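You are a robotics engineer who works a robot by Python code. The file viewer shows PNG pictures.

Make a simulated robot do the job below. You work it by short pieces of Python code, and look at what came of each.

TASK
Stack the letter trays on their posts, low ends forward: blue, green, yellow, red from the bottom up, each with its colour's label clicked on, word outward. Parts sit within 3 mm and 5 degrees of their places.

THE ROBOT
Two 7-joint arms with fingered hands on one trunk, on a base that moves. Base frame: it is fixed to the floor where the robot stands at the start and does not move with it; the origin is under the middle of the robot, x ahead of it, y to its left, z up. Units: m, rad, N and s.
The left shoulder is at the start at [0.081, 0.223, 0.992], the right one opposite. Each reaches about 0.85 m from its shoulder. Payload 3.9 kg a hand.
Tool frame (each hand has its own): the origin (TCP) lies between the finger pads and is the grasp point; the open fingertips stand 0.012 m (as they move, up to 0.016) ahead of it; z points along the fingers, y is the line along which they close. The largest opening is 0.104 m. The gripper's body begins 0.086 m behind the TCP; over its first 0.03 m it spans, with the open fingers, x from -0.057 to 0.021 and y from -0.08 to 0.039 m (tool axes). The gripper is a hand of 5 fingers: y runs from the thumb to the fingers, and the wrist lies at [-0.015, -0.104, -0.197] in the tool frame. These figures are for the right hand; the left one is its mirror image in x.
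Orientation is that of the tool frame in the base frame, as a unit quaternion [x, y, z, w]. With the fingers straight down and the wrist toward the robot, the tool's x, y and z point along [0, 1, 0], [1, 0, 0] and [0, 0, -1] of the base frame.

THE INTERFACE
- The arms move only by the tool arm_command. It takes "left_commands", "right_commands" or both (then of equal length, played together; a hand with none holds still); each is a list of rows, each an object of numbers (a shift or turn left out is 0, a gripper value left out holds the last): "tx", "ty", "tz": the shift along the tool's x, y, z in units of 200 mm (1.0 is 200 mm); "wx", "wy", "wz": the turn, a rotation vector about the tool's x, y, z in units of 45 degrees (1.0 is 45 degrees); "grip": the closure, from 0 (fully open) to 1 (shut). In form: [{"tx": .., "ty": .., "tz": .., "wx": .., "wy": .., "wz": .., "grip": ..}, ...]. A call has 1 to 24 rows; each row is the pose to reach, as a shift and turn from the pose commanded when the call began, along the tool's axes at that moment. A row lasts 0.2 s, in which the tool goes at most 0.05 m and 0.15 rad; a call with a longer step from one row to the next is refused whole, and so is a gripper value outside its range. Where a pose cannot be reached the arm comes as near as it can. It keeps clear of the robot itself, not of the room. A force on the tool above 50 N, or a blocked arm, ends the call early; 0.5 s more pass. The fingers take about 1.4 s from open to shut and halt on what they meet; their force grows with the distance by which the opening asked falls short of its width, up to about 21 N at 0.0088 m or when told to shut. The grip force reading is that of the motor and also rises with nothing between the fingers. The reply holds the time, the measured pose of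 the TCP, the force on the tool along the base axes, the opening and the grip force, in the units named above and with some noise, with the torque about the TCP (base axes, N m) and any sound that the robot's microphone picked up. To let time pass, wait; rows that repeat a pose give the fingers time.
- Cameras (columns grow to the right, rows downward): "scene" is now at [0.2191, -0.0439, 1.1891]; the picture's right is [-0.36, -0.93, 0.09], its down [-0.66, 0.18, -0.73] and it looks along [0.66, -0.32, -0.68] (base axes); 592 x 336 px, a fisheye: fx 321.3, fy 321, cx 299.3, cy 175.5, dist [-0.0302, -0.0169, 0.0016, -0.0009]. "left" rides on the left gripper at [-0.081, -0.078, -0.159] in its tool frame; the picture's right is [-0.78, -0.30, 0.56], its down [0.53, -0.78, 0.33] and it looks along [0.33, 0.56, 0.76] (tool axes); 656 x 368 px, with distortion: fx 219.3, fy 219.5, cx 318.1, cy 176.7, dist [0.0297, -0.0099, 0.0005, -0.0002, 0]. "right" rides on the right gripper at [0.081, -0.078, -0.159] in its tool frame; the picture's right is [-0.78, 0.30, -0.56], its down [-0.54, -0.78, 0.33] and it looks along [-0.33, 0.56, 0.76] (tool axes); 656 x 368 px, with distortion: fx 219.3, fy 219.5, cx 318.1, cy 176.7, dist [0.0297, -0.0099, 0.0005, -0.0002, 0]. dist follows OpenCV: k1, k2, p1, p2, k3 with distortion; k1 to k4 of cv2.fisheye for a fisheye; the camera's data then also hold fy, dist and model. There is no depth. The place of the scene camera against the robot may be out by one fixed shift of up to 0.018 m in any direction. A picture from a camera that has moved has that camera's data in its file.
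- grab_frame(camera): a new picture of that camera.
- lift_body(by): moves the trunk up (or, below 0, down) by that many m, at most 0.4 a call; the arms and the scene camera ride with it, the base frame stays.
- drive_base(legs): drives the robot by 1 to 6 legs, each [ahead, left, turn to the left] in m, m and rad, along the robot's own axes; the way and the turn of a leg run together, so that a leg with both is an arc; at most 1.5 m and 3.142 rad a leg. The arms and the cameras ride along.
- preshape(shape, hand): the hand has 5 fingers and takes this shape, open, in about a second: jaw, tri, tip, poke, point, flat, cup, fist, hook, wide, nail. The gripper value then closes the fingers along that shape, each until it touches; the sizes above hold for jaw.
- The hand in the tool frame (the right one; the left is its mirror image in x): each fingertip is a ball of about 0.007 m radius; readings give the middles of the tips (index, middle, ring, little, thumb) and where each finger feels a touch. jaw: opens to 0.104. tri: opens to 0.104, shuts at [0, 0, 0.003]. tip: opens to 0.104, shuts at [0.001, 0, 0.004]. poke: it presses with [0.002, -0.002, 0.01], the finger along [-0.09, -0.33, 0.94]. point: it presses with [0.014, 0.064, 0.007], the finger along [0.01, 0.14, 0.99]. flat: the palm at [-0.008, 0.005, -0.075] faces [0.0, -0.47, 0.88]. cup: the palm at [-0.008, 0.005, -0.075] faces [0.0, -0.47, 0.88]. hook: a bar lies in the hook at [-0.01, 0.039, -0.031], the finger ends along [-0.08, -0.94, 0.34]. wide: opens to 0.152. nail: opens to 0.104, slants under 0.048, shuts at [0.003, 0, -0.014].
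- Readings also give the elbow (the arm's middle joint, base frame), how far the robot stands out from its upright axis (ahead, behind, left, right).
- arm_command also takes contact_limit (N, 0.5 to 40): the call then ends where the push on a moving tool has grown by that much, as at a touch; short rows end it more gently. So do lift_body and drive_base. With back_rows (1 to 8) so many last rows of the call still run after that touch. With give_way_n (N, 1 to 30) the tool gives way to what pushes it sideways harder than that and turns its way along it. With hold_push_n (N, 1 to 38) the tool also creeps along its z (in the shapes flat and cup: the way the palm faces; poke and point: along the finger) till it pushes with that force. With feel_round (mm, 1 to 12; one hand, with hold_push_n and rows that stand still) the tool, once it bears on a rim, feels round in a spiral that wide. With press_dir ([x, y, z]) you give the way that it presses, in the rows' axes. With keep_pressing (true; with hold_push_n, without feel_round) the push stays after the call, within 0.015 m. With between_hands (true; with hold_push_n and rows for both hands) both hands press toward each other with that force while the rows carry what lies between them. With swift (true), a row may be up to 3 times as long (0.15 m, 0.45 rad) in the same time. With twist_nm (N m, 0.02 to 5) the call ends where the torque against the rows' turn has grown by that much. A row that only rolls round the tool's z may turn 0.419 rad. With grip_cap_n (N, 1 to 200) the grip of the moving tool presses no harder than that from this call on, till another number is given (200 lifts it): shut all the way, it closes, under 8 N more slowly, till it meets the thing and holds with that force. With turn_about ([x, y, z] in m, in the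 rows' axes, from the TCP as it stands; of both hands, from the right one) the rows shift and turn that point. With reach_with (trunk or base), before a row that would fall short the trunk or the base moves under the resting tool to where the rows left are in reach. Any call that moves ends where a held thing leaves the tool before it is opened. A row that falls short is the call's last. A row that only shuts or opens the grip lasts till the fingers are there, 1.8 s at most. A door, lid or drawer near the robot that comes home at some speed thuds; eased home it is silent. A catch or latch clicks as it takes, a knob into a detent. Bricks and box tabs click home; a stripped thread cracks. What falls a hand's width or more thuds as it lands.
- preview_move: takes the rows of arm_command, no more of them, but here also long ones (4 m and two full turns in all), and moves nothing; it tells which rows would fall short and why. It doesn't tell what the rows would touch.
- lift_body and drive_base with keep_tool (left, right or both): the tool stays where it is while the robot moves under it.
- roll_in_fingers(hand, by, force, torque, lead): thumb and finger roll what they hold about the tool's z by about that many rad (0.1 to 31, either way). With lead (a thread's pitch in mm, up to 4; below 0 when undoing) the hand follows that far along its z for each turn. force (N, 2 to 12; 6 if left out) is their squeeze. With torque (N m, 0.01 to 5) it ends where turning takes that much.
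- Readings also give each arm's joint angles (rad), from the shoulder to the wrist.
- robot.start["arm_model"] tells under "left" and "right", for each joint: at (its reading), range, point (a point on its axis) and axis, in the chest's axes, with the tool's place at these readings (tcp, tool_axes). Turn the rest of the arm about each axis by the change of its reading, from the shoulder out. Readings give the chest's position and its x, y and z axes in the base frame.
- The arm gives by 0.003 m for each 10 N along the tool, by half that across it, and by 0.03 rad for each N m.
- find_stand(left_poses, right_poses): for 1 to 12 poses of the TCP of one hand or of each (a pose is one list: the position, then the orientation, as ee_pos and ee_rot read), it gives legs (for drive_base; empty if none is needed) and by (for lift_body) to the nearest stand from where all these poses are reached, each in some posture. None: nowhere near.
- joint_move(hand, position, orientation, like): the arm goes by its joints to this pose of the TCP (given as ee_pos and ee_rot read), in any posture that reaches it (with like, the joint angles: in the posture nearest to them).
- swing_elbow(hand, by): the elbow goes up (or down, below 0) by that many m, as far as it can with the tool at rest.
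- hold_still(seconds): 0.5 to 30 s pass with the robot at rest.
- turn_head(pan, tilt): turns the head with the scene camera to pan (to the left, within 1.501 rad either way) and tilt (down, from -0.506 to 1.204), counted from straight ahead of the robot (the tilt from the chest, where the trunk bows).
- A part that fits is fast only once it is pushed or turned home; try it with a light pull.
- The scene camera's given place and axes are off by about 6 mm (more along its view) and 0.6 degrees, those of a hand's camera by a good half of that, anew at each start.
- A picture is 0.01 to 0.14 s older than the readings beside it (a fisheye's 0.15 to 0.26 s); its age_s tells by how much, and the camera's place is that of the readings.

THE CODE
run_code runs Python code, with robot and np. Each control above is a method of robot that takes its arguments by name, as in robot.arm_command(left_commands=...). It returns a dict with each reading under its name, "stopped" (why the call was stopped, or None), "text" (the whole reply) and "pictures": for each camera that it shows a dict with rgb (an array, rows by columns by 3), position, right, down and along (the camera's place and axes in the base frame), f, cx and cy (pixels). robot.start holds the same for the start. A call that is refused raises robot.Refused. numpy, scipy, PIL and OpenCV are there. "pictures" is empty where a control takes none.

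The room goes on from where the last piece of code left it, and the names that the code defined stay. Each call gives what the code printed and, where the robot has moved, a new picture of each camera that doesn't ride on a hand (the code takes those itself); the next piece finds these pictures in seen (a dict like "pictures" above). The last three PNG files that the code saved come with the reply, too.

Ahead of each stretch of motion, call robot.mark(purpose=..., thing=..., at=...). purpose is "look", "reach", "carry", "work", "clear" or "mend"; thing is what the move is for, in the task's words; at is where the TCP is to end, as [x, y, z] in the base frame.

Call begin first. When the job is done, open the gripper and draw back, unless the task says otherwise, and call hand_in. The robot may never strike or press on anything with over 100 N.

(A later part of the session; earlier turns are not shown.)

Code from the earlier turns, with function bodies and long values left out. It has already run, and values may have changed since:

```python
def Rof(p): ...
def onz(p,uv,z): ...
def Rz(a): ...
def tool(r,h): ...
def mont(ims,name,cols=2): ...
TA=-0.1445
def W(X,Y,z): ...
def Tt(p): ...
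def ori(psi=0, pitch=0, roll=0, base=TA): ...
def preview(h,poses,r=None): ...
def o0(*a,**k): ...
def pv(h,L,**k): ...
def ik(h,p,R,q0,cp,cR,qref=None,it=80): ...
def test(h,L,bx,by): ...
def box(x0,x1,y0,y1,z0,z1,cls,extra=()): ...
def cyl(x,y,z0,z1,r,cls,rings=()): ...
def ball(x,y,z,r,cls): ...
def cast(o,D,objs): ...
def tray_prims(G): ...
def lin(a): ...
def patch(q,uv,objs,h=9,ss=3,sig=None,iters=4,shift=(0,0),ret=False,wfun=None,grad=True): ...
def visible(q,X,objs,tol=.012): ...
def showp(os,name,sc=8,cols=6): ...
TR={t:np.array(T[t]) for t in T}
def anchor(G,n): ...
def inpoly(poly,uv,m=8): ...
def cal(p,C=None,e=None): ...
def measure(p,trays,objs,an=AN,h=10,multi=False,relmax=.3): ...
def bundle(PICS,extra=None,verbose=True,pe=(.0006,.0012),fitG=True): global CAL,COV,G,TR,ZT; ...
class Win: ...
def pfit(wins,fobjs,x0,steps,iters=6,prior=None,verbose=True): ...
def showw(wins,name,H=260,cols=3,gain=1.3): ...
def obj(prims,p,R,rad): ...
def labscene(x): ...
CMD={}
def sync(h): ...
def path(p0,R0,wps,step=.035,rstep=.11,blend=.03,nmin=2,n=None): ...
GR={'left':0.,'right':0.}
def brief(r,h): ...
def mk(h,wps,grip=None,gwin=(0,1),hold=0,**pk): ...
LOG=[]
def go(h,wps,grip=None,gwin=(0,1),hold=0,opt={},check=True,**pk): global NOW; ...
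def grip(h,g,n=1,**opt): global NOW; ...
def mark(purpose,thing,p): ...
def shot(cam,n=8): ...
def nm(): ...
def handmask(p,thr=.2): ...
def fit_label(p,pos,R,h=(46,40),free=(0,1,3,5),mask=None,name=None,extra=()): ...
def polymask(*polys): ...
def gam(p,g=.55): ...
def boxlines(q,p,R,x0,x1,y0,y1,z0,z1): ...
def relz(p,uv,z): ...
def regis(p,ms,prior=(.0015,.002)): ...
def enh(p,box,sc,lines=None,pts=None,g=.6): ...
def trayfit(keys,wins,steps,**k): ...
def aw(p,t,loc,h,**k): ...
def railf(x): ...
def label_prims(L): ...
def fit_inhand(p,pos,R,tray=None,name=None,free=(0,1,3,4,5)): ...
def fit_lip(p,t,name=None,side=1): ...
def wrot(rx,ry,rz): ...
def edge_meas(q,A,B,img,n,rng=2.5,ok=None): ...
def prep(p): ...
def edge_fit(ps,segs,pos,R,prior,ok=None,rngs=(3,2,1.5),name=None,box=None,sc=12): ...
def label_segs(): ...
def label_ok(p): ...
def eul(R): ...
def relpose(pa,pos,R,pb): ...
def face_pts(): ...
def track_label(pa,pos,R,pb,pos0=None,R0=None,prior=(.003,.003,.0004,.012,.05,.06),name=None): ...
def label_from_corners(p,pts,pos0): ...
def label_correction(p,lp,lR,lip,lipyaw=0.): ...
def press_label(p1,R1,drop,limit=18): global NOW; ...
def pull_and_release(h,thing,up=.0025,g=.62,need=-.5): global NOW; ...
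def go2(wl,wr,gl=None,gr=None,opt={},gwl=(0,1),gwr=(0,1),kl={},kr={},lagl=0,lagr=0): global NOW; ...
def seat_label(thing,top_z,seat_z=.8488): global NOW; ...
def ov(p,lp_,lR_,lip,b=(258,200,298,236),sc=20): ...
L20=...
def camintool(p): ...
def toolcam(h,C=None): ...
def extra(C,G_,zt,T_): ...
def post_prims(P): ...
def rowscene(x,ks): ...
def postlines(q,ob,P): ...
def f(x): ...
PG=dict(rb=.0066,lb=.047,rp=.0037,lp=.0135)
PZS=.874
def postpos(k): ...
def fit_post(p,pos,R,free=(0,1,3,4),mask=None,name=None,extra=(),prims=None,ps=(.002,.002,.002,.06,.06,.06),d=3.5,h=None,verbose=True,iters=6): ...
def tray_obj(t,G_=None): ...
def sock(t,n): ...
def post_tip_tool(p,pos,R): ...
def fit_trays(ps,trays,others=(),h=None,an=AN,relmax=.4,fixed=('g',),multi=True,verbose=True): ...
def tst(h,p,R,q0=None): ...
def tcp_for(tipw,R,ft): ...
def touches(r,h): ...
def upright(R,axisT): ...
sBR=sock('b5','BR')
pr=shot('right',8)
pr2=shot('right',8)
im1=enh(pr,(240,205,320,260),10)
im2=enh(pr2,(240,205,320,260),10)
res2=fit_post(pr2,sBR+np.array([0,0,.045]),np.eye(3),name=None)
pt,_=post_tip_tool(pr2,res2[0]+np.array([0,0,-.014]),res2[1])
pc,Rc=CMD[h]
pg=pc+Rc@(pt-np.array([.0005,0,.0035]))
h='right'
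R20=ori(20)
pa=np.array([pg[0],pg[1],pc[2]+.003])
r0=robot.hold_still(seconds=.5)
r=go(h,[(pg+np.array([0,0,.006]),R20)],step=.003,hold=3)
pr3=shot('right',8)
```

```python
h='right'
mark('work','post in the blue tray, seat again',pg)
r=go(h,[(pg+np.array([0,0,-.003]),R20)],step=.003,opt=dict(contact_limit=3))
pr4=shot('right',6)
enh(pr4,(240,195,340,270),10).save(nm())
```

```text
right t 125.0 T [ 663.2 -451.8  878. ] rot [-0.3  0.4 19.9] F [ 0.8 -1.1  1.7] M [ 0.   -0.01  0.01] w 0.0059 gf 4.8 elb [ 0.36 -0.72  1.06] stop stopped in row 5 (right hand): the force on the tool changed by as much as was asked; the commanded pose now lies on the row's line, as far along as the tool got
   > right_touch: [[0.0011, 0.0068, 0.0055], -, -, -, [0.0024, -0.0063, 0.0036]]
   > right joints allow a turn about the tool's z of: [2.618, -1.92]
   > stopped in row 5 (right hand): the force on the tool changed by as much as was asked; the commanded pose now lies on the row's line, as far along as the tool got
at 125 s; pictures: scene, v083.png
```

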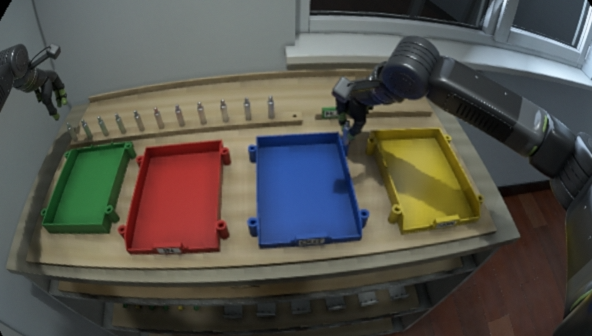

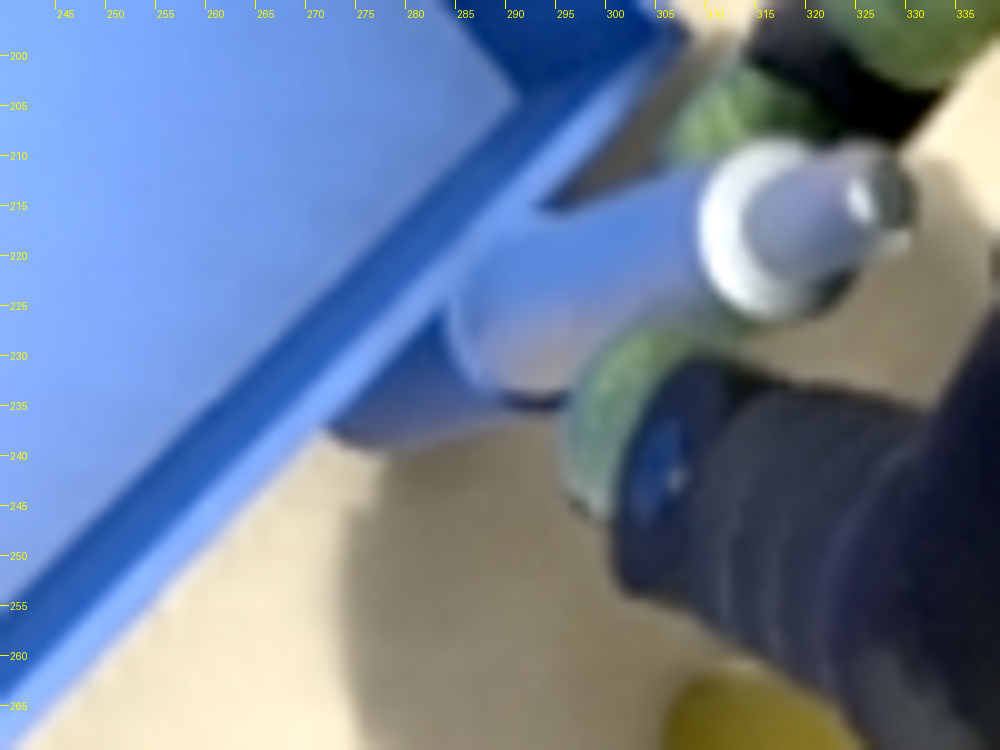

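```python
h='right';sync(h)
pc,Rc=CMD[h]
PIN={'right':np.array([.0005,0,.0035]),'left':np.array([-.0005,0,.0035])}
def pgrasp(h,k,R): return postpos(k)+np.array([0,0,-.014])-R@PIN[h]
print(PZS,Tt(pgrasp('right',11,R20)))
ph=pgrasp('right',11,R20)+np.array([0,0,.038])
print(preview(h,[(ph,R20),(pgrasp('right',11,R20),R20)])['text'] )
mark('clear','post in the blue tray',pc+np.array([0,0,.045]))
r=grip(h,.70,1)
mark('reach','next post',ph)
pu=np.array([pc[0],pc[1],.930])
r=go(h,[(pu,R20),(np.array([*(0.25*pu[:2]+.75*ph[:2]),.925]),R20),(ph,R20)])
mark('reach','next post',pgrasp('left',1,ori(15)))
r=robot.preshape(shape='tip',hand='left');NOW=r;GR['left']=0;sync('left');brief(r,'left')
pr=shot('right',8);pl=shot('left',8)
resR=fit_post(pr,postpos(11),np.eye(3),name=nm())
resL=fit_post(pl,postpos(1),np.eye(3),name=nm())
enh(pr,(180,140,400,300),5).save(nm())
```

```text
0.874 [ 0.779  -0.307   0.8635]
every row is in reach
right fingertips at the last pose, as now bent (base frame): [[0.735, -0.411, 0.858], [0.724, -0.423, 0.918], [0.725, -0.44, 0.926], [0.726, -0.452, 0.931], [0.713, -0.417, 0.86]]
right t 126.5 T [ 662.9 -452.1  877.6] rot [-0.2  0.5 19.9] F [-0.1 -0.3 -0.2] M [-0.02  0.01  0.  ] w 0.0309 gf 0.0 elb [ 0.36 -0.72  1.06] stop None
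   > left_mean force: [-0.07, 0.11, 0.12]
   > right_mean force: [0.12, 0.19, 0.19]
   > right joints allow a turn about the tool's z of: [2.618, -1.92]
   tips [[-0.0001, 0.0234, 0.0039], [-0.0083, -0.0041, -0.048], [-0.025, -0.0064, -0.0569], [-0.0374, -0.007, -0.0644], [-0.0004, -0.0249, 0.0033]]
right t 129.4 T [ 778.3 -305.5  901.5] rot [-0.3  0.6 20.4] F [-0.   0.2 -0.3] M [-0.01 -0.04 -0.01] w 0.0305 gf 0.1 elb [ 0.44 -0.54  1.08] stop None
   > right joints allow a turn about the tool's z of: [1.047, -0.698]
left t 130.3 T [769.6 207.7 939.8] rot [ 0.1  0.4 14.8] F [-0.1 -0.2  1.4] M [0.01 0.   0.02] w 0.0915 gf 0.0 elb [0.37 0.15 1.1 ] stop None
post shoulder [ 779.3 -306.4  874. ] tip [ 775.  -308.3  814.7] lean [4.2 1.8] sd [ 0.2  0.2  9.9 13.7]
post shoulder [779.3 211.6 874. ] tip [781.1 211.7 814.5] lean [-1.7 -0.1] sd [ 0.3  0.3 21.  20.2]
at 133 s; pictures: scene, v084.png, v085.png, v086.png
```

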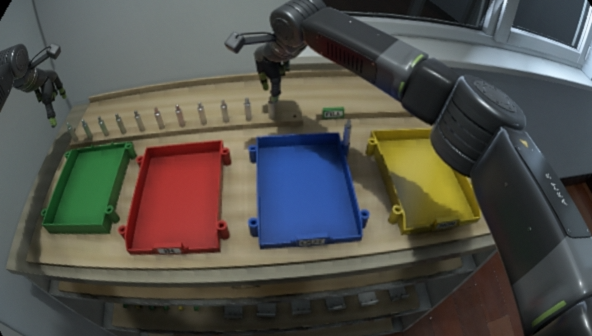

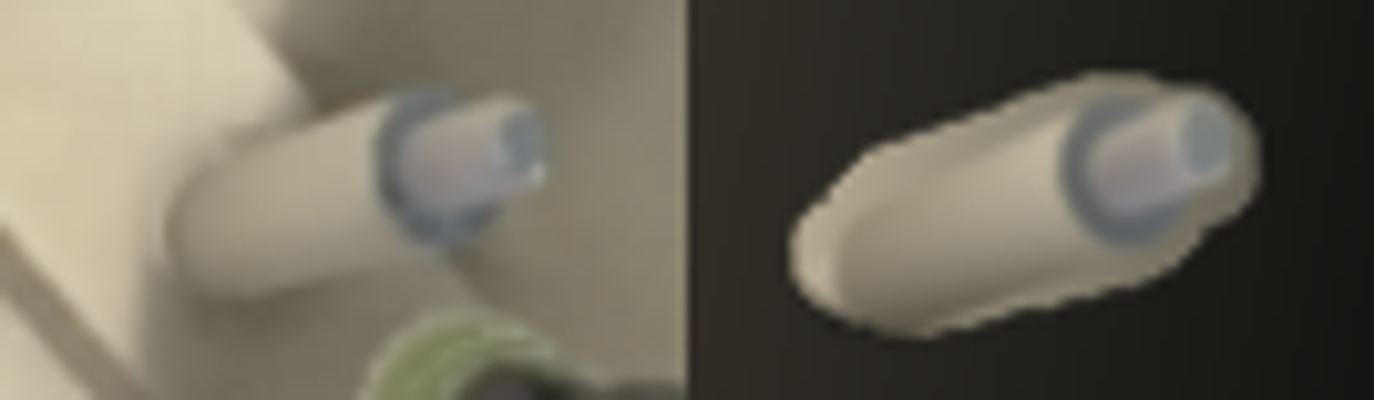

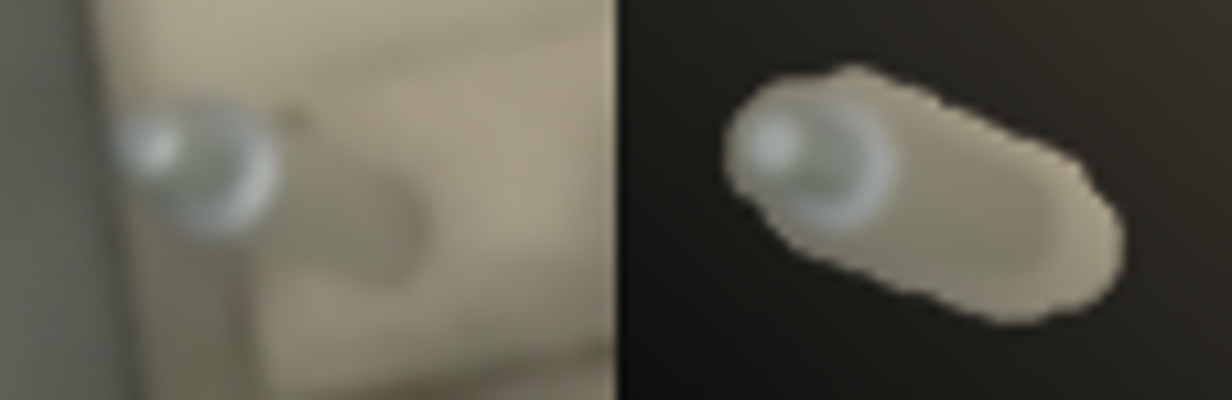

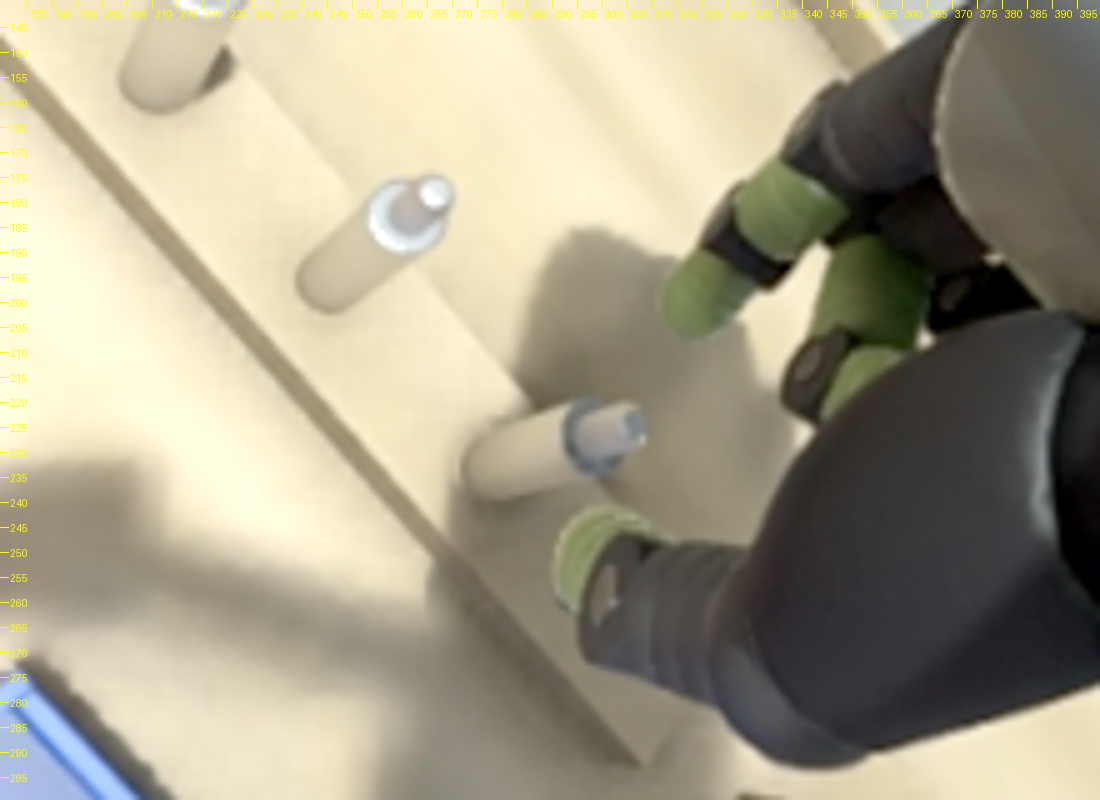

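```python
PIN={'right':np.array([0,-.0007,.0035]),'left':np.array([0,-.0007,.0035])}
def corr_grasp(h,p,res,Rnew=None,below=.014):
    # commanded pose that brings the pinch centre to the post, using the picture taken at the present commanded pose
    pt,Rp=post_tip_tool(p,res[0]+res[1]@np.array([0,0,-below])*np.array([.5,.5,1]),res[1])
    pc,Rc=CMD[h]; Rm=tool(p['now'],h)[1]
    Rn=Rc if Rnew is None else Rnew
    tgt=pc+Rm@pt
    return tgt-Rm@Rc.T@Rn@PIN[h],pt
pgR,ptR=corr_grasp('right',pr,resR);pgL,ptL=corr_grasp('left',pl,resL)
print(Tt(pgR)*1000,ptR*1000,Tt(pgL)*1000,ptL*1000)
print(Tt(CMD['right'][0])*1000,Tt(CMD['left'][0])*1000)
RL=CMD['left'][1];RR=CMD['right'][1]
mark('reach','two posts in the rack',pgR)
r=go2([(pgL+np.array([0,0,.04]),RL),(pgL,RL)],[(pgR+np.array([0,0,.03]),RR),(pgR,RR)],gl=.70,gwl=(0,.7))
pr=shot('right',8);pl=shot('left',8)
resR=fit_post(pr,postpos(11),np.eye(3),name=None,mask=None)
resL=fit_post(pl,postpos(1),np.eye(3),name=None)
print(corr_grasp('right',pr,resR)[1]*1000,corr_grasp('left',pl,resL)[1]*1000)
print(r['right_fingertips'],r['left_fingertips'])
mont([enh(pr,(260,185,350,265),8),enh(pl,(286,185,376,265),8)],nm(),2)
```

```text
Traceback (most recent call last):
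  File "code95", line 10, in <module>
    pgR,ptR=corr_grasp('right',pr,resR);pgL,ptL=corr_grasp('left',pl,resL)
            ~~~~~~~~~~^^^^^^^^^^^^^^^^^
  File "code95", line 5, in corr_grasp
    pt,Rp=post_tip_tool(p,res[0]+res[1]@np.array([0,0,-below])*np.array([.5,.5,1]),res[1])
          ~~~~~~~~~~~~~^^^^^^^^^^^^^^^^^^^^^^^^^^^^^^^^^^^^^^^^^^^^^^^^^^^^^^^^^^^^^^^^^^^
  File "code65", line 6, in post_tip_tool
    q=cal(p);tc=toolcam(p['cam']);M=Rof(tc)@Rof(q).T;return tc['position']+M@(pos-q['position']),M@R
                ~~~~~~~^^^^^^^^^^
  File "code59", line 9, in toolcam
    c=(C or CAL)[h];p,R=CAMT[h];q=dict(R20 if h=='right' else L20);q['position']=p+R@c[:3];R2=R@Rot.from_rotvec(c[3:]).as_matrix();q['right'],q['down'],q['along']=R2.T;return q
                                  ~~~~^^^^^^^^^^^^^^^^^^^^^^^^^^^^
ValueError: dictionary update sequence element #0 has length 3; 2 is required
at 133 s; pictures: none, as the robot has not moved
```

```python
import types,dis
def gnames(code):
    s=set(i.argval for i in dis.get_instructions(code) if i.opname in('LOAD_GLOBAL','LOAD_NAME'))
    for c in code.co_consts:
        if isinstance(c,types.CodeType): s|=gnames(c)
    return s
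used={}
for k,v in list(globals().items()):
    if isinstance(v,types.FunctionType) and v.__code__.co_filename.startswith('code'):
        for g_ in gnames(v.__code__):
            if g_ in globals() and not callable(globals()[g_]) and not isinstance(globals()[g_],types.ModuleType): used.setdefault(g_,[]).append(k)
for g_,v in sorted(used.items()): print(g_,v[:8])
print({k:(type(v).__name__) for k,v in L20.items()})
print({k:(type(v).__name__) for k,v in pr.items()})
```

```text
AM ['fk', 'ik']
CAL ['cal', 'toolcam']
CAMT ['toolcam']
CMD ['label_correction', 'press_label', 'pull_and_release', 'seat_label', 'corr_grasp']
FT ['extra']
G ['tray_obj', 'measure', 'regis', 'trayfit', 'fit_lip', 'sock']
GR ['pull_and_release']
HM ['measure']
L20 ['toolcam']
LB ['railf', 'fit_inhand', 'ov']
LOG ['press_label', 'pull_and_release', 'seat_label']
LX ['railf']
LY ['railf']
LZ ['railf']
NOW ['preview', 'pull_and_release', 'seat_label', 'tst']
PIN ['pgrasp', 'corr_grasp']
PZS ['postpos']
QN ['test']
R20 ['toolcam']
RD ['ori']
TA ['W', 'Tt', 'labscene', 'railf', 'wrot', 'rowscene']
TC ['extra']
TR ['tray_obj']
TZ ['tray_obj']
ZT ['tray_obj', 'labscene', 'railf', 'rowscene']
cR1 ['test', 'tst']
cp1 ['test', 'tst']
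gn ['anchor']
robot ['snap', 'preview', 'press_label', 'pull_and_release', 'seat_label']
{'position': 'ndarray', 'right': 'ndarray', 'down': 'ndarray', 'along': 'ndarray', 'f': 'float', 'cx': 'float', 'cy': 'float', 'fy': 'float', 'dist': 'ndarray', 'model': 'str', 'age_s': 'float', 'rgb': 'ndarray', 'f32': 'ndarray', 'cam': 'str', 'hd': 'float', 'now': 'dict', 'm': 'list', '_L': 'ndarray', '_uv': 'ndarray', 'e': 'ndarray'}
{'position': 'ndarray', 'right': 'ndarray', 'down': 'ndarray', 'along': 'ndarray', 'f': 'float', 'cx': 'float', 'cy': 'float', 'fy': 'float', 'dist': 'ndarray', 'model': 'str', 'age_s': 'float', 'rgb': 'ndarray', 'f32': 'ndarray', 'cam': 'str', 'hd': 'float', 'now': 'dict'}
at 133 s; pictures: none, as the robot has not moved
```

```python
R20=dict(pr)
used={}
for k,v in list(globals().items()):
    if isinstance(v,types.FunctionType) and v.__globals__ is globals():
        for g_ in gnames(v.__code__):
            if g_ in globals() and not callable(globals()[g_]) and not isinstance(globals()[g_],types.ModuleType): used.setdefault(g_,[]).append(k)
print({g_:v[:4] for g_,v in sorted(used.items())})
print(go.__code__.co_filename,go.__globals__ is globals())
pgR,ptR=corr_grasp('right',pr,resR);pgL,ptL=corr_grasp('left',pl,resL)
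print(Tt(pgR)*1000,ptR*1000,Tt(pgL)*1000,ptL*1000)
print(Tt(CMD['right'][0])*1000,Tt(CMD['left'][0])*1000)
```

```text
{'AM': ['fk', 'ik'], 'AN': ['bundle'], 'CAL': ['cal', 'bundle', 'toolcam'], 'CAMT': ['toolcam'], 'CMD': ['sync', 'mk', 'go', 'label_correction'], 'COV': ['bundle'], 'FT': ['extra'], 'G': ['tray_obj', 'measure', 'bundle', 'regis'], 'GAM': ['patch'], 'GK': ['bundle'], 'GR': ['mk', 'go', 'grip', 'pull_and_release'], 'HM': ['measure'], 'L20': ['toolcam'], 'LB': ['fit_label', 'railf', 'fit_inhand', 'label_segs'], 'LOG': ['go', 'grip', 'press_label', 'pull_and_release'], 'LX': ['railf'], 'LY': ['railf'], 'LZ': ['railf'], 'NOW': ['preview', 'sync', 'shot', 'pull_and_release'], 'PG': ['fit_post'], 'PIN': ['pgrasp', 'corr_grasp'], 'PZS': ['postpos'], 'QN': ['test'], 'R20': ['toolcam'], 'RD': ['ori'], 'SIG': ['patch', 'fit_post'], 'TA': ['W', 'Tt', 'bundle', 'labscene'], 'TC': ['extra'], 'TR': ['tray_obj', 'bundle', 'fit_trays'], 'TZ': ['tray_obj', 'fit_trays'], 'ZT': ['tray_obj', 'bundle', 'labscene', 'railf'], 'cR1': ['test', 'tst'], 'cnt': ['nm'], 'cp1': ['test', 'tst'], 'gn': ['anchor'], 'robot': ['snap', 'preview', 'go', 'grip']}
<string> True
[ 780.4378 -308.19    863.3462] [-1.5332  0.6428 41.6471] [779.3239 210.9617 863.1042] [ 0.553  10.0585 80.1237]
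[ 778.971  -306.9698  901.5   ] [769.6144 207.6872 939.8   ]
at 133 s; pictures: none, as the robot has not moved
```

```python
RL=CMD['left'][1];RR=CMD['right'][1]
mark('reach','two posts in the rack',pgR)
r=go2([(pgL+np.array([0,0,.04]),RL),(pgL,RL)],[(pgR+np.array([0,0,.03]),RR),(pgR,RR)],gl=.70,gwl=(0,.7))
pr=shot('right',8);pl=shot('left',8)
resR=fit_post(pr,postpos(11),np.eye(3),name=None,mask=None)
resL=fit_post(pl,postpos(1),np.eye(3),name=None)
print(corr_grasp('right',pr,resR)[1]*1000,corr_grasp('left',pl,resL)[1]*1000)
print(r['right_fingertips'],r['left_fingertips'])
mont([enh(pr,(260,185,350,265),8),enh(pl,(286,185,376,265),8)],nm(),2)
```

```text
left t 134.1 T [779.9 211.8 863.3] rot [-0.   0.3 14.8] F [ 0.1 -0.6  0.2] M [-0.01 -0.03  0.01] w 0.0394 gf 9.3 elb [0.38 0.14 1.07] stop None
   > left joints allow a turn about the tool's z of: [0.175, -0.698]
   > right joints allow a turn about the tool's z of: [1.047, -0.524]
right t 134.1 T [ 777.9 -306.4  863.1] rot [-0.4  0.5 20.4] F [ 0.9 -0.2  0.1] M [-0.02 -0.02  0.04] w 0.0305 gf 0.1 elb [ 0.44 -0.54  1.06] stop None
   > left joints allow a turn about the tool's z of: [0.175, -0.698]
   > right joints allow a turn about the tool's z of: [1.047, -0.524]
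post shoulder [ 778.2 -305.1  874. ] tip [ 773.8 -301.5  814.8] lean [ 4.2 -3.5] sd [ 0.2  0.2 15.4 18.3]
post shoulder [778.3 211.  874. ] tip [775.8 211.4 814.6] lean [ 2.4 -0.3] sd [ 0.2  0.2 11.4 10.2]
[-0.1285  0.9916  3.3849] [ 0.2555 -1.0962  2.0876]
[[-0.0001, 0.0234, 0.0039], [-0.0087, -0.0042, -0.047], [-0.0243, -0.0074, -0.0552], [-0.0357, -0.0078, -0.0618], [-0.0004, -0.0249, 0.0033]] [[-0.0001, 0.0251, 0.0045], [0.01, -0.0039, -0.0472], [0.0248, -0.007, -0.0547], [0.0362, -0.0079, -0.0621], [-0.0002, -0.028, 0.0029]]
at 134 s; pictures: scene, v087.png
```

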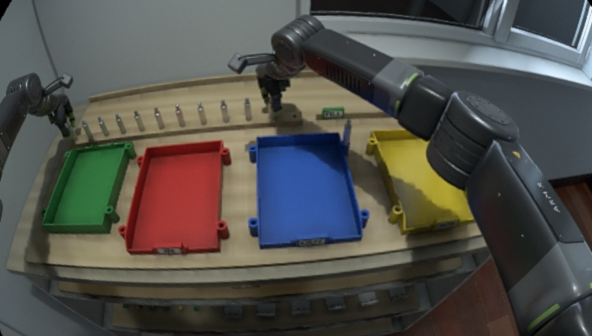

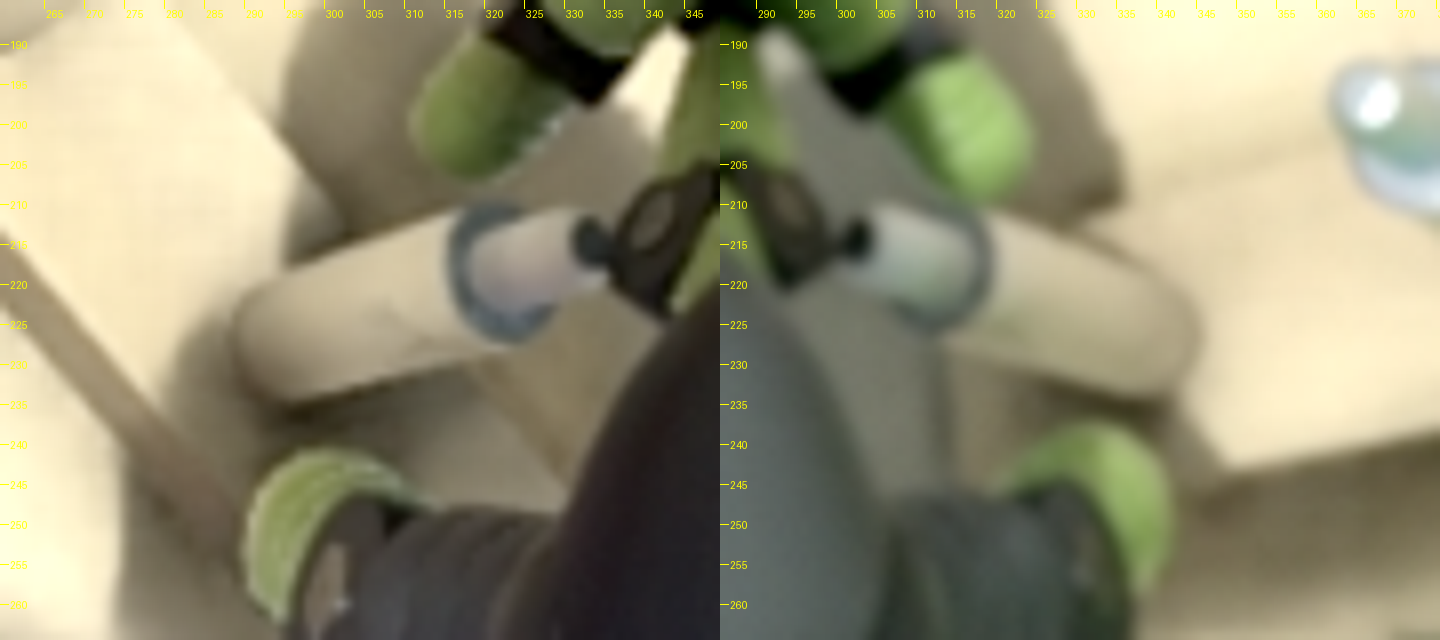

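```python
def grip2(gl,gr,n=1,**opt):
    global NOW
    r=robot.arm_command(left_commands=[{'grip':gl}]*n,right_commands=[{'grip':gr}]*n,**opt);NOW=r;LOG.append(r);GR['left']=gl;GR['right']=gr
    for h in('left','right'):
        print(h,'w',r[h+'_width'],'gf',r[h+'_gripper_force'],'touch',r.get(h+'_touch'),'F',r.get(h+'_mean force'),r['stopped'])
    return r
r=grip2(1.,1.,grip_cap_n=7)
pr=shot('right',8);pl=shot('left',8)
mont([enh(pr,(260,185,350,265),8),enh(pl,(286,185,376,265),8)],nm(),2)
```

```text
left w 0.0076 gf 7.3 touch [[-0.0011, 0.005, 0.0051], None, None, None, [0.0003, -0.0076, 0.0027]] F [0.28, 0.23, 0.09] None
right w 0.0064 gf 3.7 touch [[-0.0003, 0.0069, 0.0043], None, None, None, [0.0004, -0.0058, 0.0031]] F [0.1, -0.07, 0.07] None
at 136 s; pictures: scene, v088.png
```

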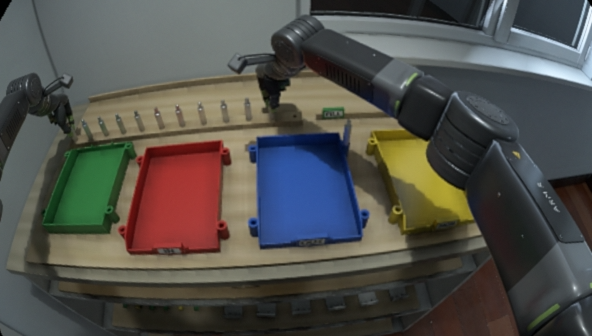

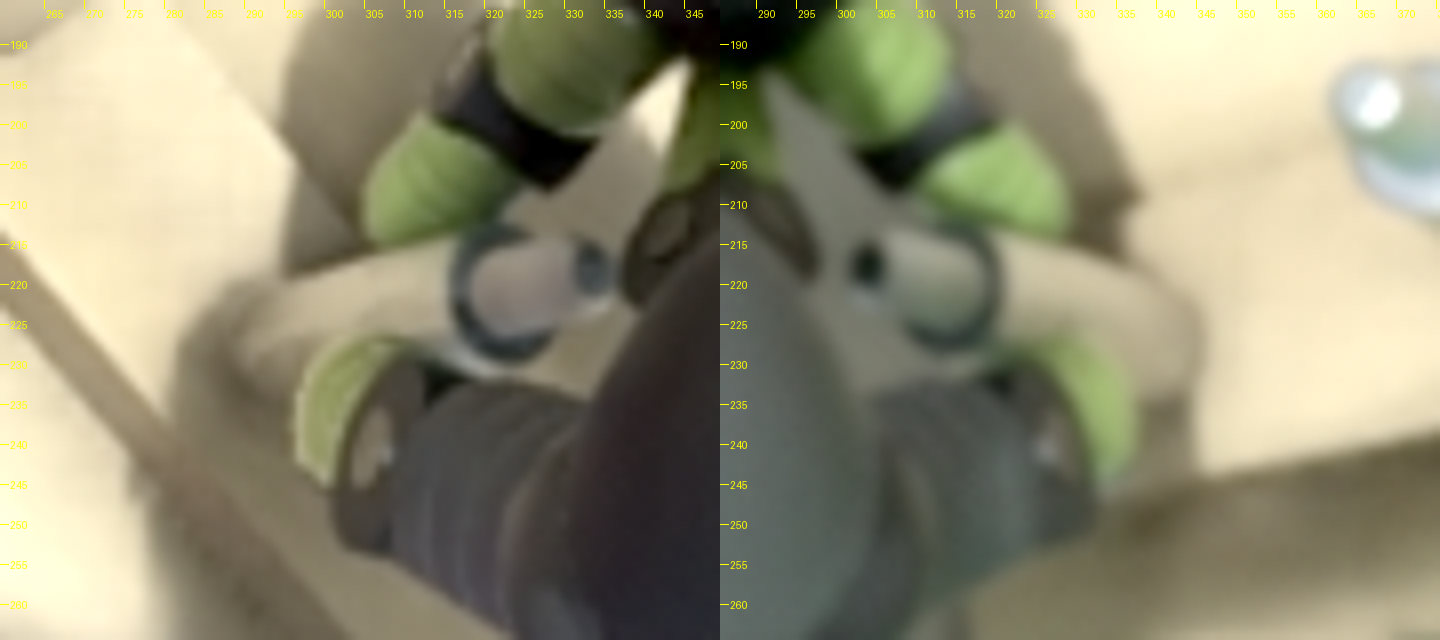

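```python
def hover_pose(h,t,n,R,gap=.009,below=.014):
    s=sock(t,n);return s+np.array([0,0,gap+.0135+.046-below])-R@PIN[h]
RLs=ori(-30);RRs=ori(20)
hL=hover_pose('left','b5','BL',RLs);hR=hover_pose('right','b5','FR',RRs)
print(Tt(hL),Tt(hR))
pL,RL=CMD['left'];pR,RR=CMD['right']
up_=lambda p,d:p+np.array([0,0,d])
mark('carry','posts to the blue tray',hR)
r=go2([(up_(pL,.022),RL)],[(up_(pR,.022),RR)],kl=dict(step=.008),kr=dict(step=.008))
print(r.get('left_touch'),r.get('right_touch'))
assert r['left_width']>.003 and r['right_width']>.003
wl=[(up_(pL,.05),RL),(W(.73,.19,.925),ori(10)),(W(.68,-.15,.925),ori(-25)),(up_(hL,.015),RLs),(hL,RLs)]
wr=[(up_(pR,.055),RR),(W(.73,-.33,.925),RR),(up_(hR,.018),RRs),(hR,RRs)]
r=go2(wl,wr)
print(r.get('left_touch'),r.get('right_touch'))
pr=shot('right',8);pl=shot('left',8)
mont([enh(pr,(240,185,350,275),7),enh(pl,(286,185,396,275),7)],nm(),2)
```

```text
[ 0.6659 -0.2647  0.9053] [ 0.4947 -0.4467  0.9053]
left t 137.4 T [779.8 212.9 884.9] rot [-0.   0.3 14.8] F [ 0.  -0.7  0.1] M [-0.01  0.03  0.01] w 0.0076 gf 7.1 elb [0.38 0.13 1.08] stop None
   > left_touch: [[-0.0012, 0.005, 0.0041], -, -, -, [-0.0007, -0.0079, 0.0033]]
   > right_touch: [[-0.001, 0.0071, 0.0036], -, -, -, [-0.0011, -0.006, 0.0027]]
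   > left joints allow a turn about the tool's z of: [0.175, -0.698]
   > right joints allow a turn about the tool's z of: [1.047, -0.524]
right t 137.4 T [ 778.  -305.7  884.2] rot [-0.4  0.5 20.4] F [-0.2  0.2 -1.1] M [-0.04  0.    0.02] w 0.0084 gf 3.0 elb [ 0.44 -0.54  1.07] stop None
   > left_touch: [[-0.0012, 0.005, 0.0041], -, -, -, [-0.0007, -0.0079, 0.0033]]
   > right_touch: [[-0.001, 0.0071, 0.0036], -, -, -, [-0.0011, -0.006, 0.0027]]
   > left joints allow a turn about the tool's z of: [0.175, -0.698]
   > right joints allow a turn about the tool's z of: [1.047, -0.524]
[[-0.0012, 0.005, 0.0041], None, None, None, [-0.0007, -0.0079, 0.0033]] [[-0.001, 0.0071, 0.0036], None, None, None, [-0.0011, -0.006, 0.0027]]
left t 142.2 T [ 667.4 -262.4  905. ] rot [  0.1  -0.2 -29.9] F [-0.4  1.2  0.1] M [ 0.03  0.02 -0.01] w 0.0077 gf 6.8 elb [0.42 0.06 1.06] stop None
   > left_touch: [[-0.0007, 0.0061, 0.0046], -, -, -, [-0.0007, -0.0081, 0.0033]]
   > right_touch: [[-0.0003, 0.0073, 0.004], -, -, -, [-0.0011, -0.0065, 0.0031]]
   > left joints allow a turn about the tool's z of: [1.571, -2.269]
   > right joints allow a turn about the tool's z of: [1.92, -3.84]
right t 142.2 T [ 493.4 -448.4  905.2] rot [-0.3  0.3 20.2] F [ 0.2 -0.3  0.3] M [ 0.   -0.02 -0.02] w 0.0059 gf 3.0 elb [ 0.3  -0.78  1.08] stop None
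   > left_touch: [[-0.0007, 0.0061, 0.0046], -, -, -, [-0.0007, -0.0081, 0.0033]]
   > right_touch: [[-0.0003, 0.0073, 0.004], -, -, -, [-0.0011, -0.0065, 0.0031]]
   > left joints allow a turn about the tool's z of: [1.571, -2.269]
   > right joints allow a turn about the tool's z of: [1.92, -3.84]
[[-0.0007, 0.0061, 0.0046], None, None, None, [-0.0007, -0.0081, 0.0033]] [[-0.0003, 0.0073, 0.004], None, None, None, [-0.0011, -0.0065, 0.0031]]
at 142 s; pictures: scene, v089.png
```

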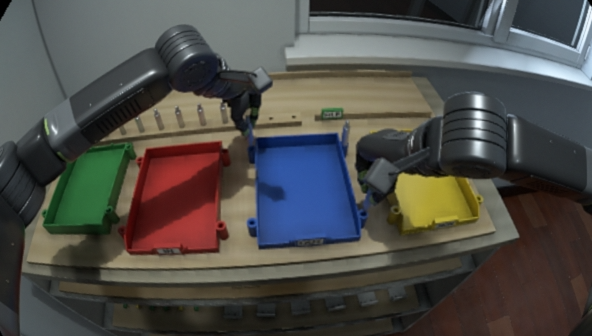

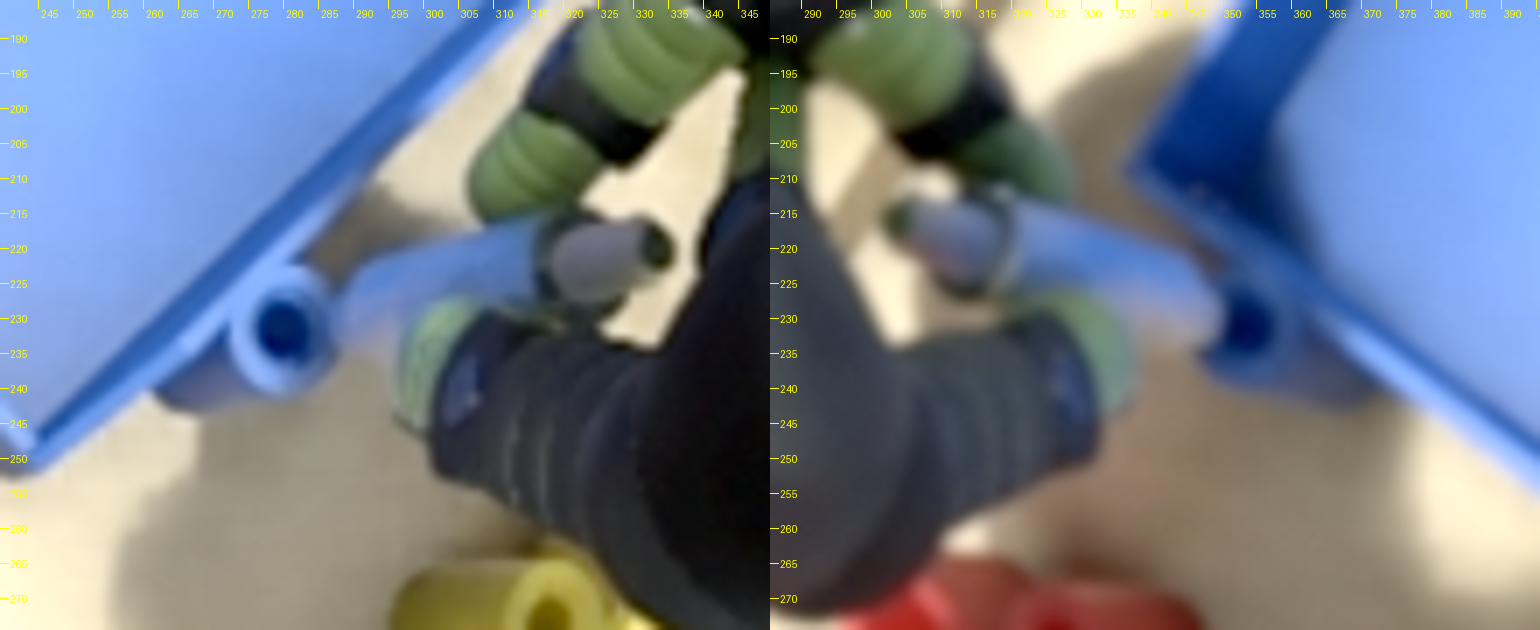

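```python
THUMB=[(294,243),(296,233),(299,229),(305,226),(313,227),(318,229),(324,232),(334,232),(337,215),(345,195),(370,195),(370,290),(294,290)]
def thumbmask(h): return polymask(THUMB if h=='right' else [(636.2-u,v) for u,v in THUMB])
def inhand(h,p,t,n,below=.014,show=True):
    q=cal(p);tc=toolcam(h);M=Rof(q)@Rof(tc).T   # tool -> world as this picture has it
    t2w=lambda x:q['position']+M@(x-tc['position'])
    tch=[x for x in NOW[h+'_touch'] if x is not None];c=np.mean(tch,0)
    pos0=t2w(c+np.array([0,0,-below]))
    res=fit_post(p,pos0,np.eye(3),free=(0,1,2,3,4),mask=thumbmask(h),name=nm() if show else None,ps=(.0006,.0006,.001,.06,.06,.06))
    print('pinch pt',Tt(t2w(c))*1000)
    return res
iR=inhand('right',pr,'b5','FR');iL=inhand('left',pl,'b5','BL')
TR['b6']=np.array(TR['b5']).copy() if not isinstance(TR['b5'],dict) else dict(TR['b5'])
print(TR['b5'])
out=fit_trays([pr,pl],['b6','r2','y2'],fixed=('r2','y2'))
print(out)
```

```text
post shoulder [ 495.5 -447.6  916.7] tip [ 493.3 -450.9  857.4] lean [2.1 3.1] sd [ 0.4  0.3  0.7 13.5 15.9]
pinch pt [ 494.8838 -448.4724  901.7259]
post shoulder [ 665.8 -264.3  915.5] tip [ 662.5 -264.7  856.1] lean [3.2 0.4] sd [ 0.5  0.2  0.7 10.9 13.5]
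pinch pt [ 665.8042 -264.7712  900.9001]
[ 0.5224 -0.4354 -0.1518]
b6 [ 578.8 -354.2] -0.61
r2 [ 577.6 -116.3] 0.46
y2 [ 582.1 -598.5] 1.03
right 13 [-1.1 -0.3 -0.9  0.9 -0.6 -0.2]
left 6 [ 0.4 -1.1  4.1  0.4  0.   0. ]
rms 1.07
None
at 142 s; pictures: v090.png, v091.png
```

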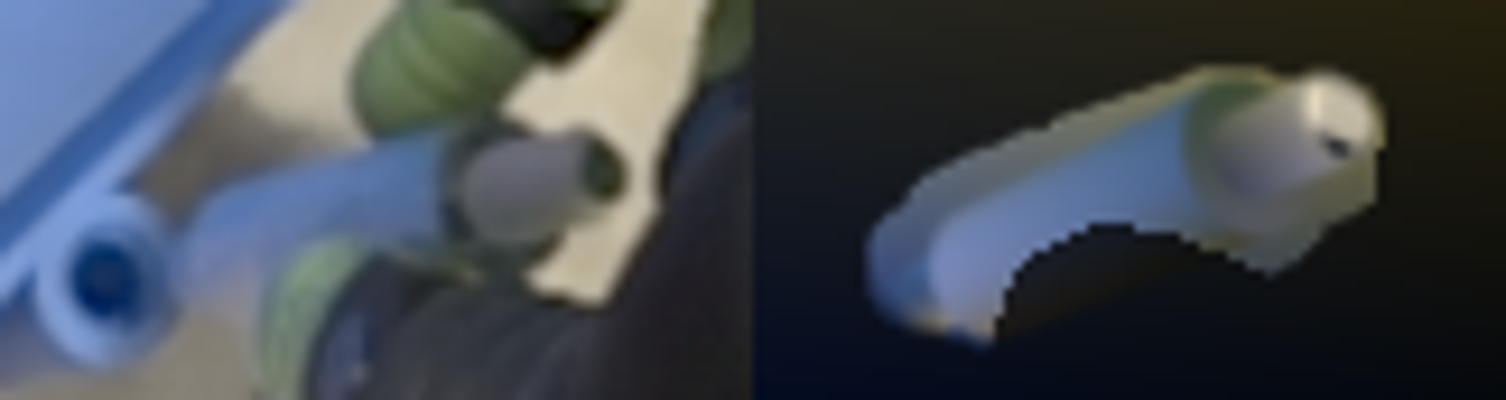

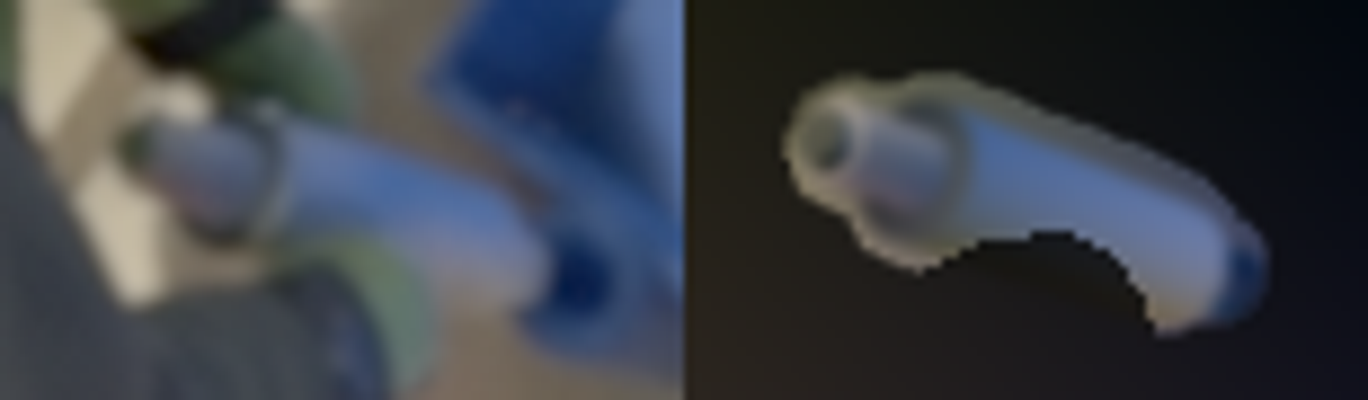

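```python
print({k:(Tt(np.r_[v[:2],0])[:2]*1000,np.degrees(v[2]-TA)) for k,v in TR.items() if k in('b5','b6','r2','y2','g')})
print(PG)
def t2w_of(h,p):
    q=cal(p);tc=toolcam(h);M=Rof(q)@Rof(tc).T
    return (lambda x:q['position']+M@(np.array(x)-tc['position'])),M
ims=[]
for h,p,box in(('right',pr,(268,205,342,250)),('left',pl,(294,205,368,250))):
    ims.append(enh(p,box,18))
mont(ims,nm(),1)
```

```text
{'g': (array([622.7427, 106.5647]), np.float64(179.96353956484882)), 'y2': (array([ 582.0727, -598.4525]), np.float64(1.0264123136763081)), 'r2': (array([ 577.5766, -116.3421]), np.float64(0.4554755318189584)), 'b5': (array([ 579.6866, -355.6306]), np.float64(-0.41847561638306063)), 'b6': (array([ 578.805 , -354.2446]), np.float64(-0.6080450537339913))}
{'rb': 0.0066, 'lb': 0.046, 'rp': 0.0037, 'lp': 0.0135}
at 142 s; pictures: v092.png
```

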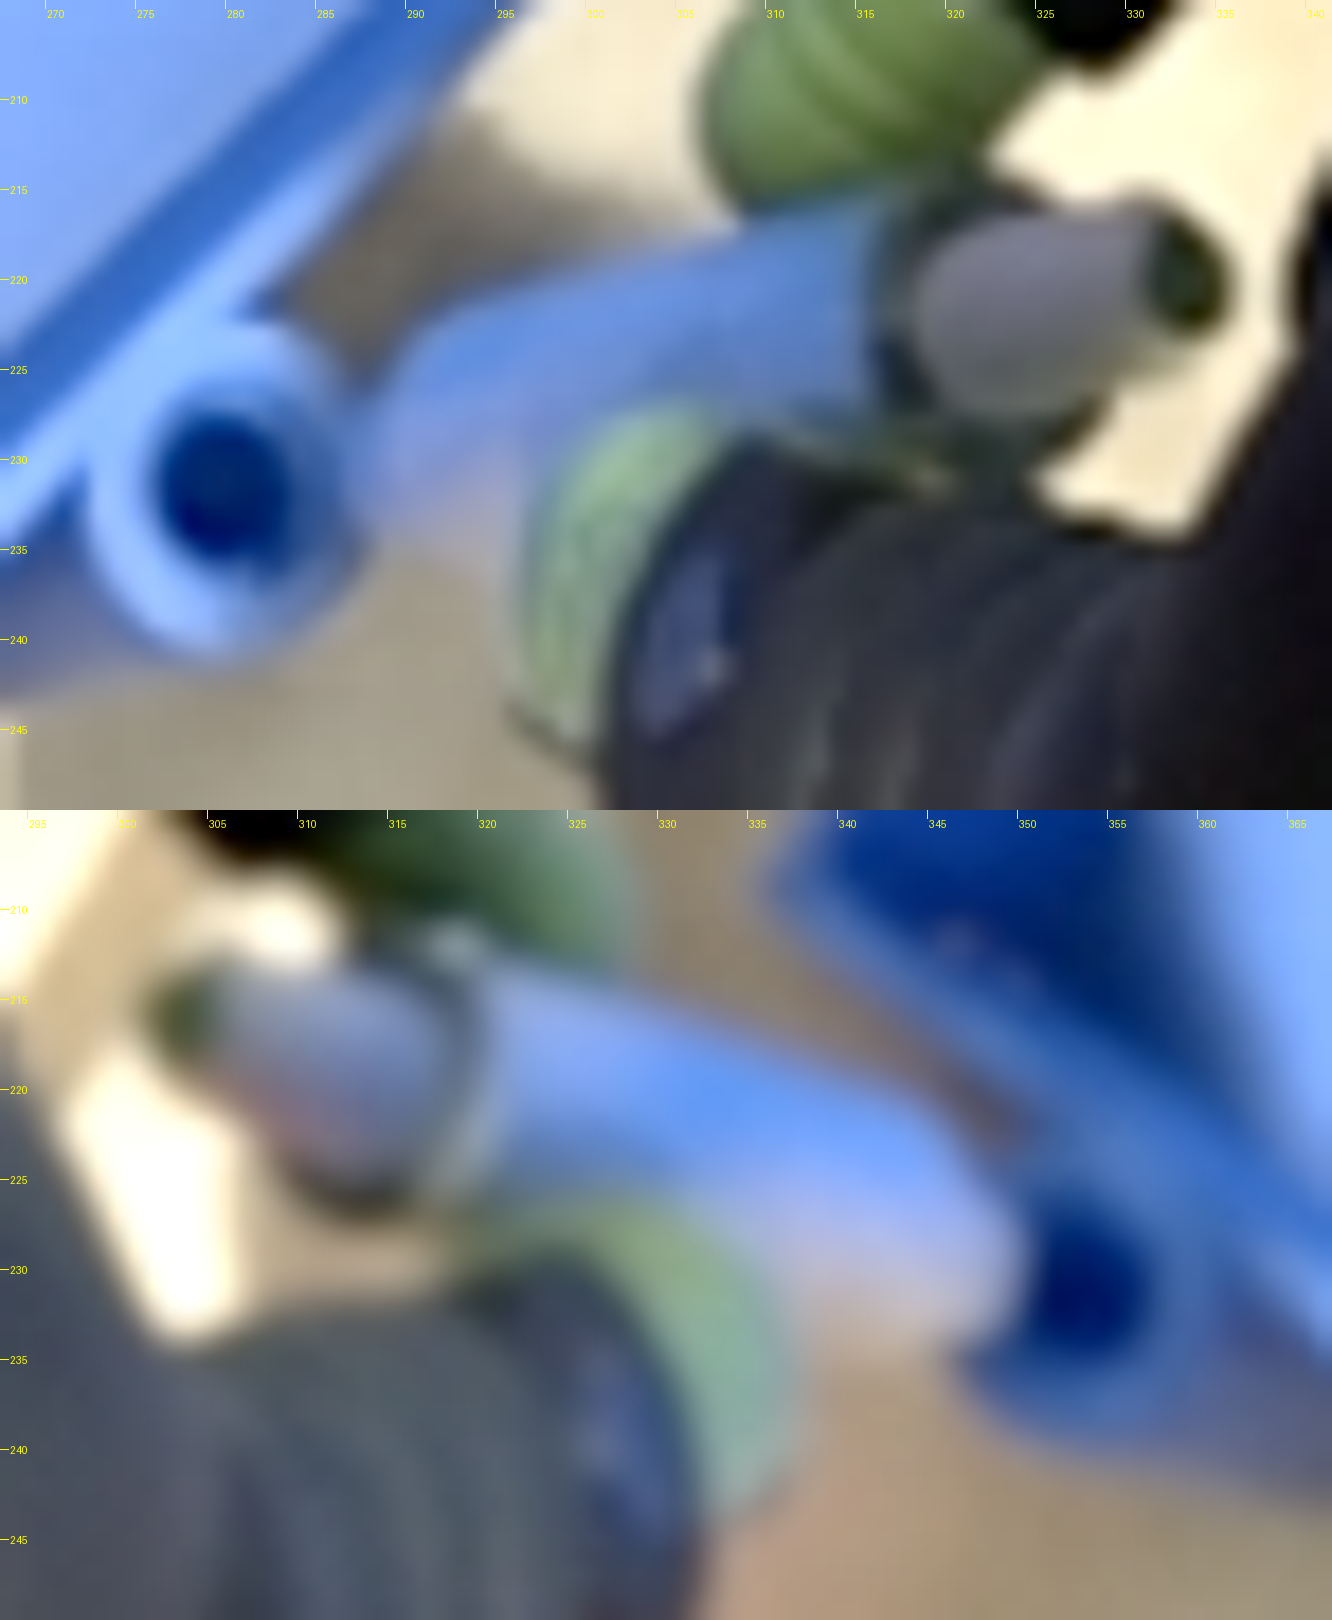

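```python
def setTR(k,X,Y,a): w=W(X/1000,Y/1000,0);TR[k]=np.array([w[0],w[1],TA+np.radians(a)])
setTR('r2',578.3,-118.1,.13);setTR('y2',579.3,-598.2,.47)
def pin_offset(h,p,uv_tip,uv_sock,zs,drop=.0455):
    q=cal(p);t2w,M=t2w_of(h,p)
    c=t2w(np.mean([x for x in NOW[h+'_touch'] if x is not None],0))
    tip=onz(q,uv_tip,c[2]-drop);s=onz(q,uv_sock,zs)
    print(h,'pinch',(Tt(c)*1000).round(1),'tip',(Tt(tip)*1000).round(1),'sock',(Tt(s)*1000).round(1),'d',((Tt(s)-Tt(tip))*1000).round(1),'lean',np.degrees((Tt(c)-Tt(tip))[:2]/drop).round(1))
    return s-tip,c,tip,s
oR=pin_offset('right',pr,(289.3,229.5),(280.3,231.7),.8473);oL=pin_offset('left',pl,(347.7,229.2),(354,231.5),.8473)
print(Tt(sock('b5','FR'))*1000,Tt(sock('b5','BL'))*1000)
```

```text
Traceback (most recent call last):
  File "code103", line 10, in <module>
    oR=pin_offset('right',pr,(289.3,229.5),(280.3,231.7),.8473);oL=pin_offset('left',pl,(347.7,229.2),(354,231.5),.8473)
  File "code103", line 8, in pin_offset
    print(h,'pinch',(Tt(c)*1000).round(1),'tip',(Tt(tip)*1000).round(1),'sock',(Tt(s)*1000).round(1),'d',((Tt(s)-Tt(tip))*1000).round(1),'lean',np.degrees((Tt(c)-Tt(tip))[:2]/drop).round(1))
                                                 ~~^^^^^
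  File "code7", line 6, in Tt
    def Tt(p): return Rz(-TA)@np.array(p)
                      ~~~~~~~^~~~~~~~~~~~
ValueError: matmul: Input operand 1 has a mismatch in its core dimension 0, with gufunc signature (n?,k),(k,m?)->(n?,m?) (size 1 is different from 3)
at 142 s; pictures: none, as the robot has not moved
```

```python
def onz1(q,uv,z): return np.array(onz(q,uv,z)).reshape(3)
def pin_offset(h,p,uv_tip,uv_sock,zs,drop=.0455):
    q=cal(p);t2w,M=t2w_of(h,p)
    c=t2w(np.mean([x for x in NOW[h+'_touch'] if x is not None],0))
    tip=onz1(q,uv_tip,c[2]-drop);s=onz1(q,uv_sock,zs)
    print(h,'pinch',(Tt(c)*1000).round(1),'tip',(Tt(tip)*1000).round(1),'sock',(Tt(s)*1000).round(1),'d',((Tt(s)-Tt(tip))*1000).round(1),'lean',np.degrees((Tt(c)-Tt(tip))[:2]/drop).round(1))
    return s-tip,c,tip,s
oR=pin_offset('right',pr,(289.3,229.5),(280.3,231.7),.8473);oL=pin_offset('left',pl,(347.7,229.2),(354,231.5),.8473)
print(Tt(sock('b5','FR'))*1000,Tt(sock('b5','BL'))*1000)
```

```text
right pinch [ 493.9 -447.2  901.9] tip [ 497.  -448.5  856.4] sock [ 492.5 -445.5  847.3] d [-4.5  3.1 -9.1] lean [-3.9  1.7]
left pinch [ 668.8 -265.9  898. ] tip [ 670.  -266.   852.5] sock [ 665.4 -267.3  847.3] d [-4.7 -1.3 -5.2] lean [-1.6  0. ]
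Traceback (most recent call last):
  File "code104", line 10, in <module>
    print(Tt(sock('b5','FR'))*1000,Tt(sock('b5','BL'))*1000)
             ~~~~^^^^^^^^^^^
  File "code65", line 4, in sock
    def sock(t,n): ob=tray_obj(t);return ob['p']+ob['R']@anchor(G,n)
                      ~~~~~~~~^^^
  File "code65", line 3, in tray_obj
    def tray_obj(t,G_=None): return dict(R=Rz(TR[t][2]),p=np.array([TR[t][0],TR[t][1],TZ.get(t,ZT)]),prims=tray_prims(G_ or G),rad=.16)
                                                                                                           ~~~~~~~~~~^^^^^^^^^
TypeError: 'tuple' object is not callable
at 142 s; pictures: none, as the robot has not moved
```

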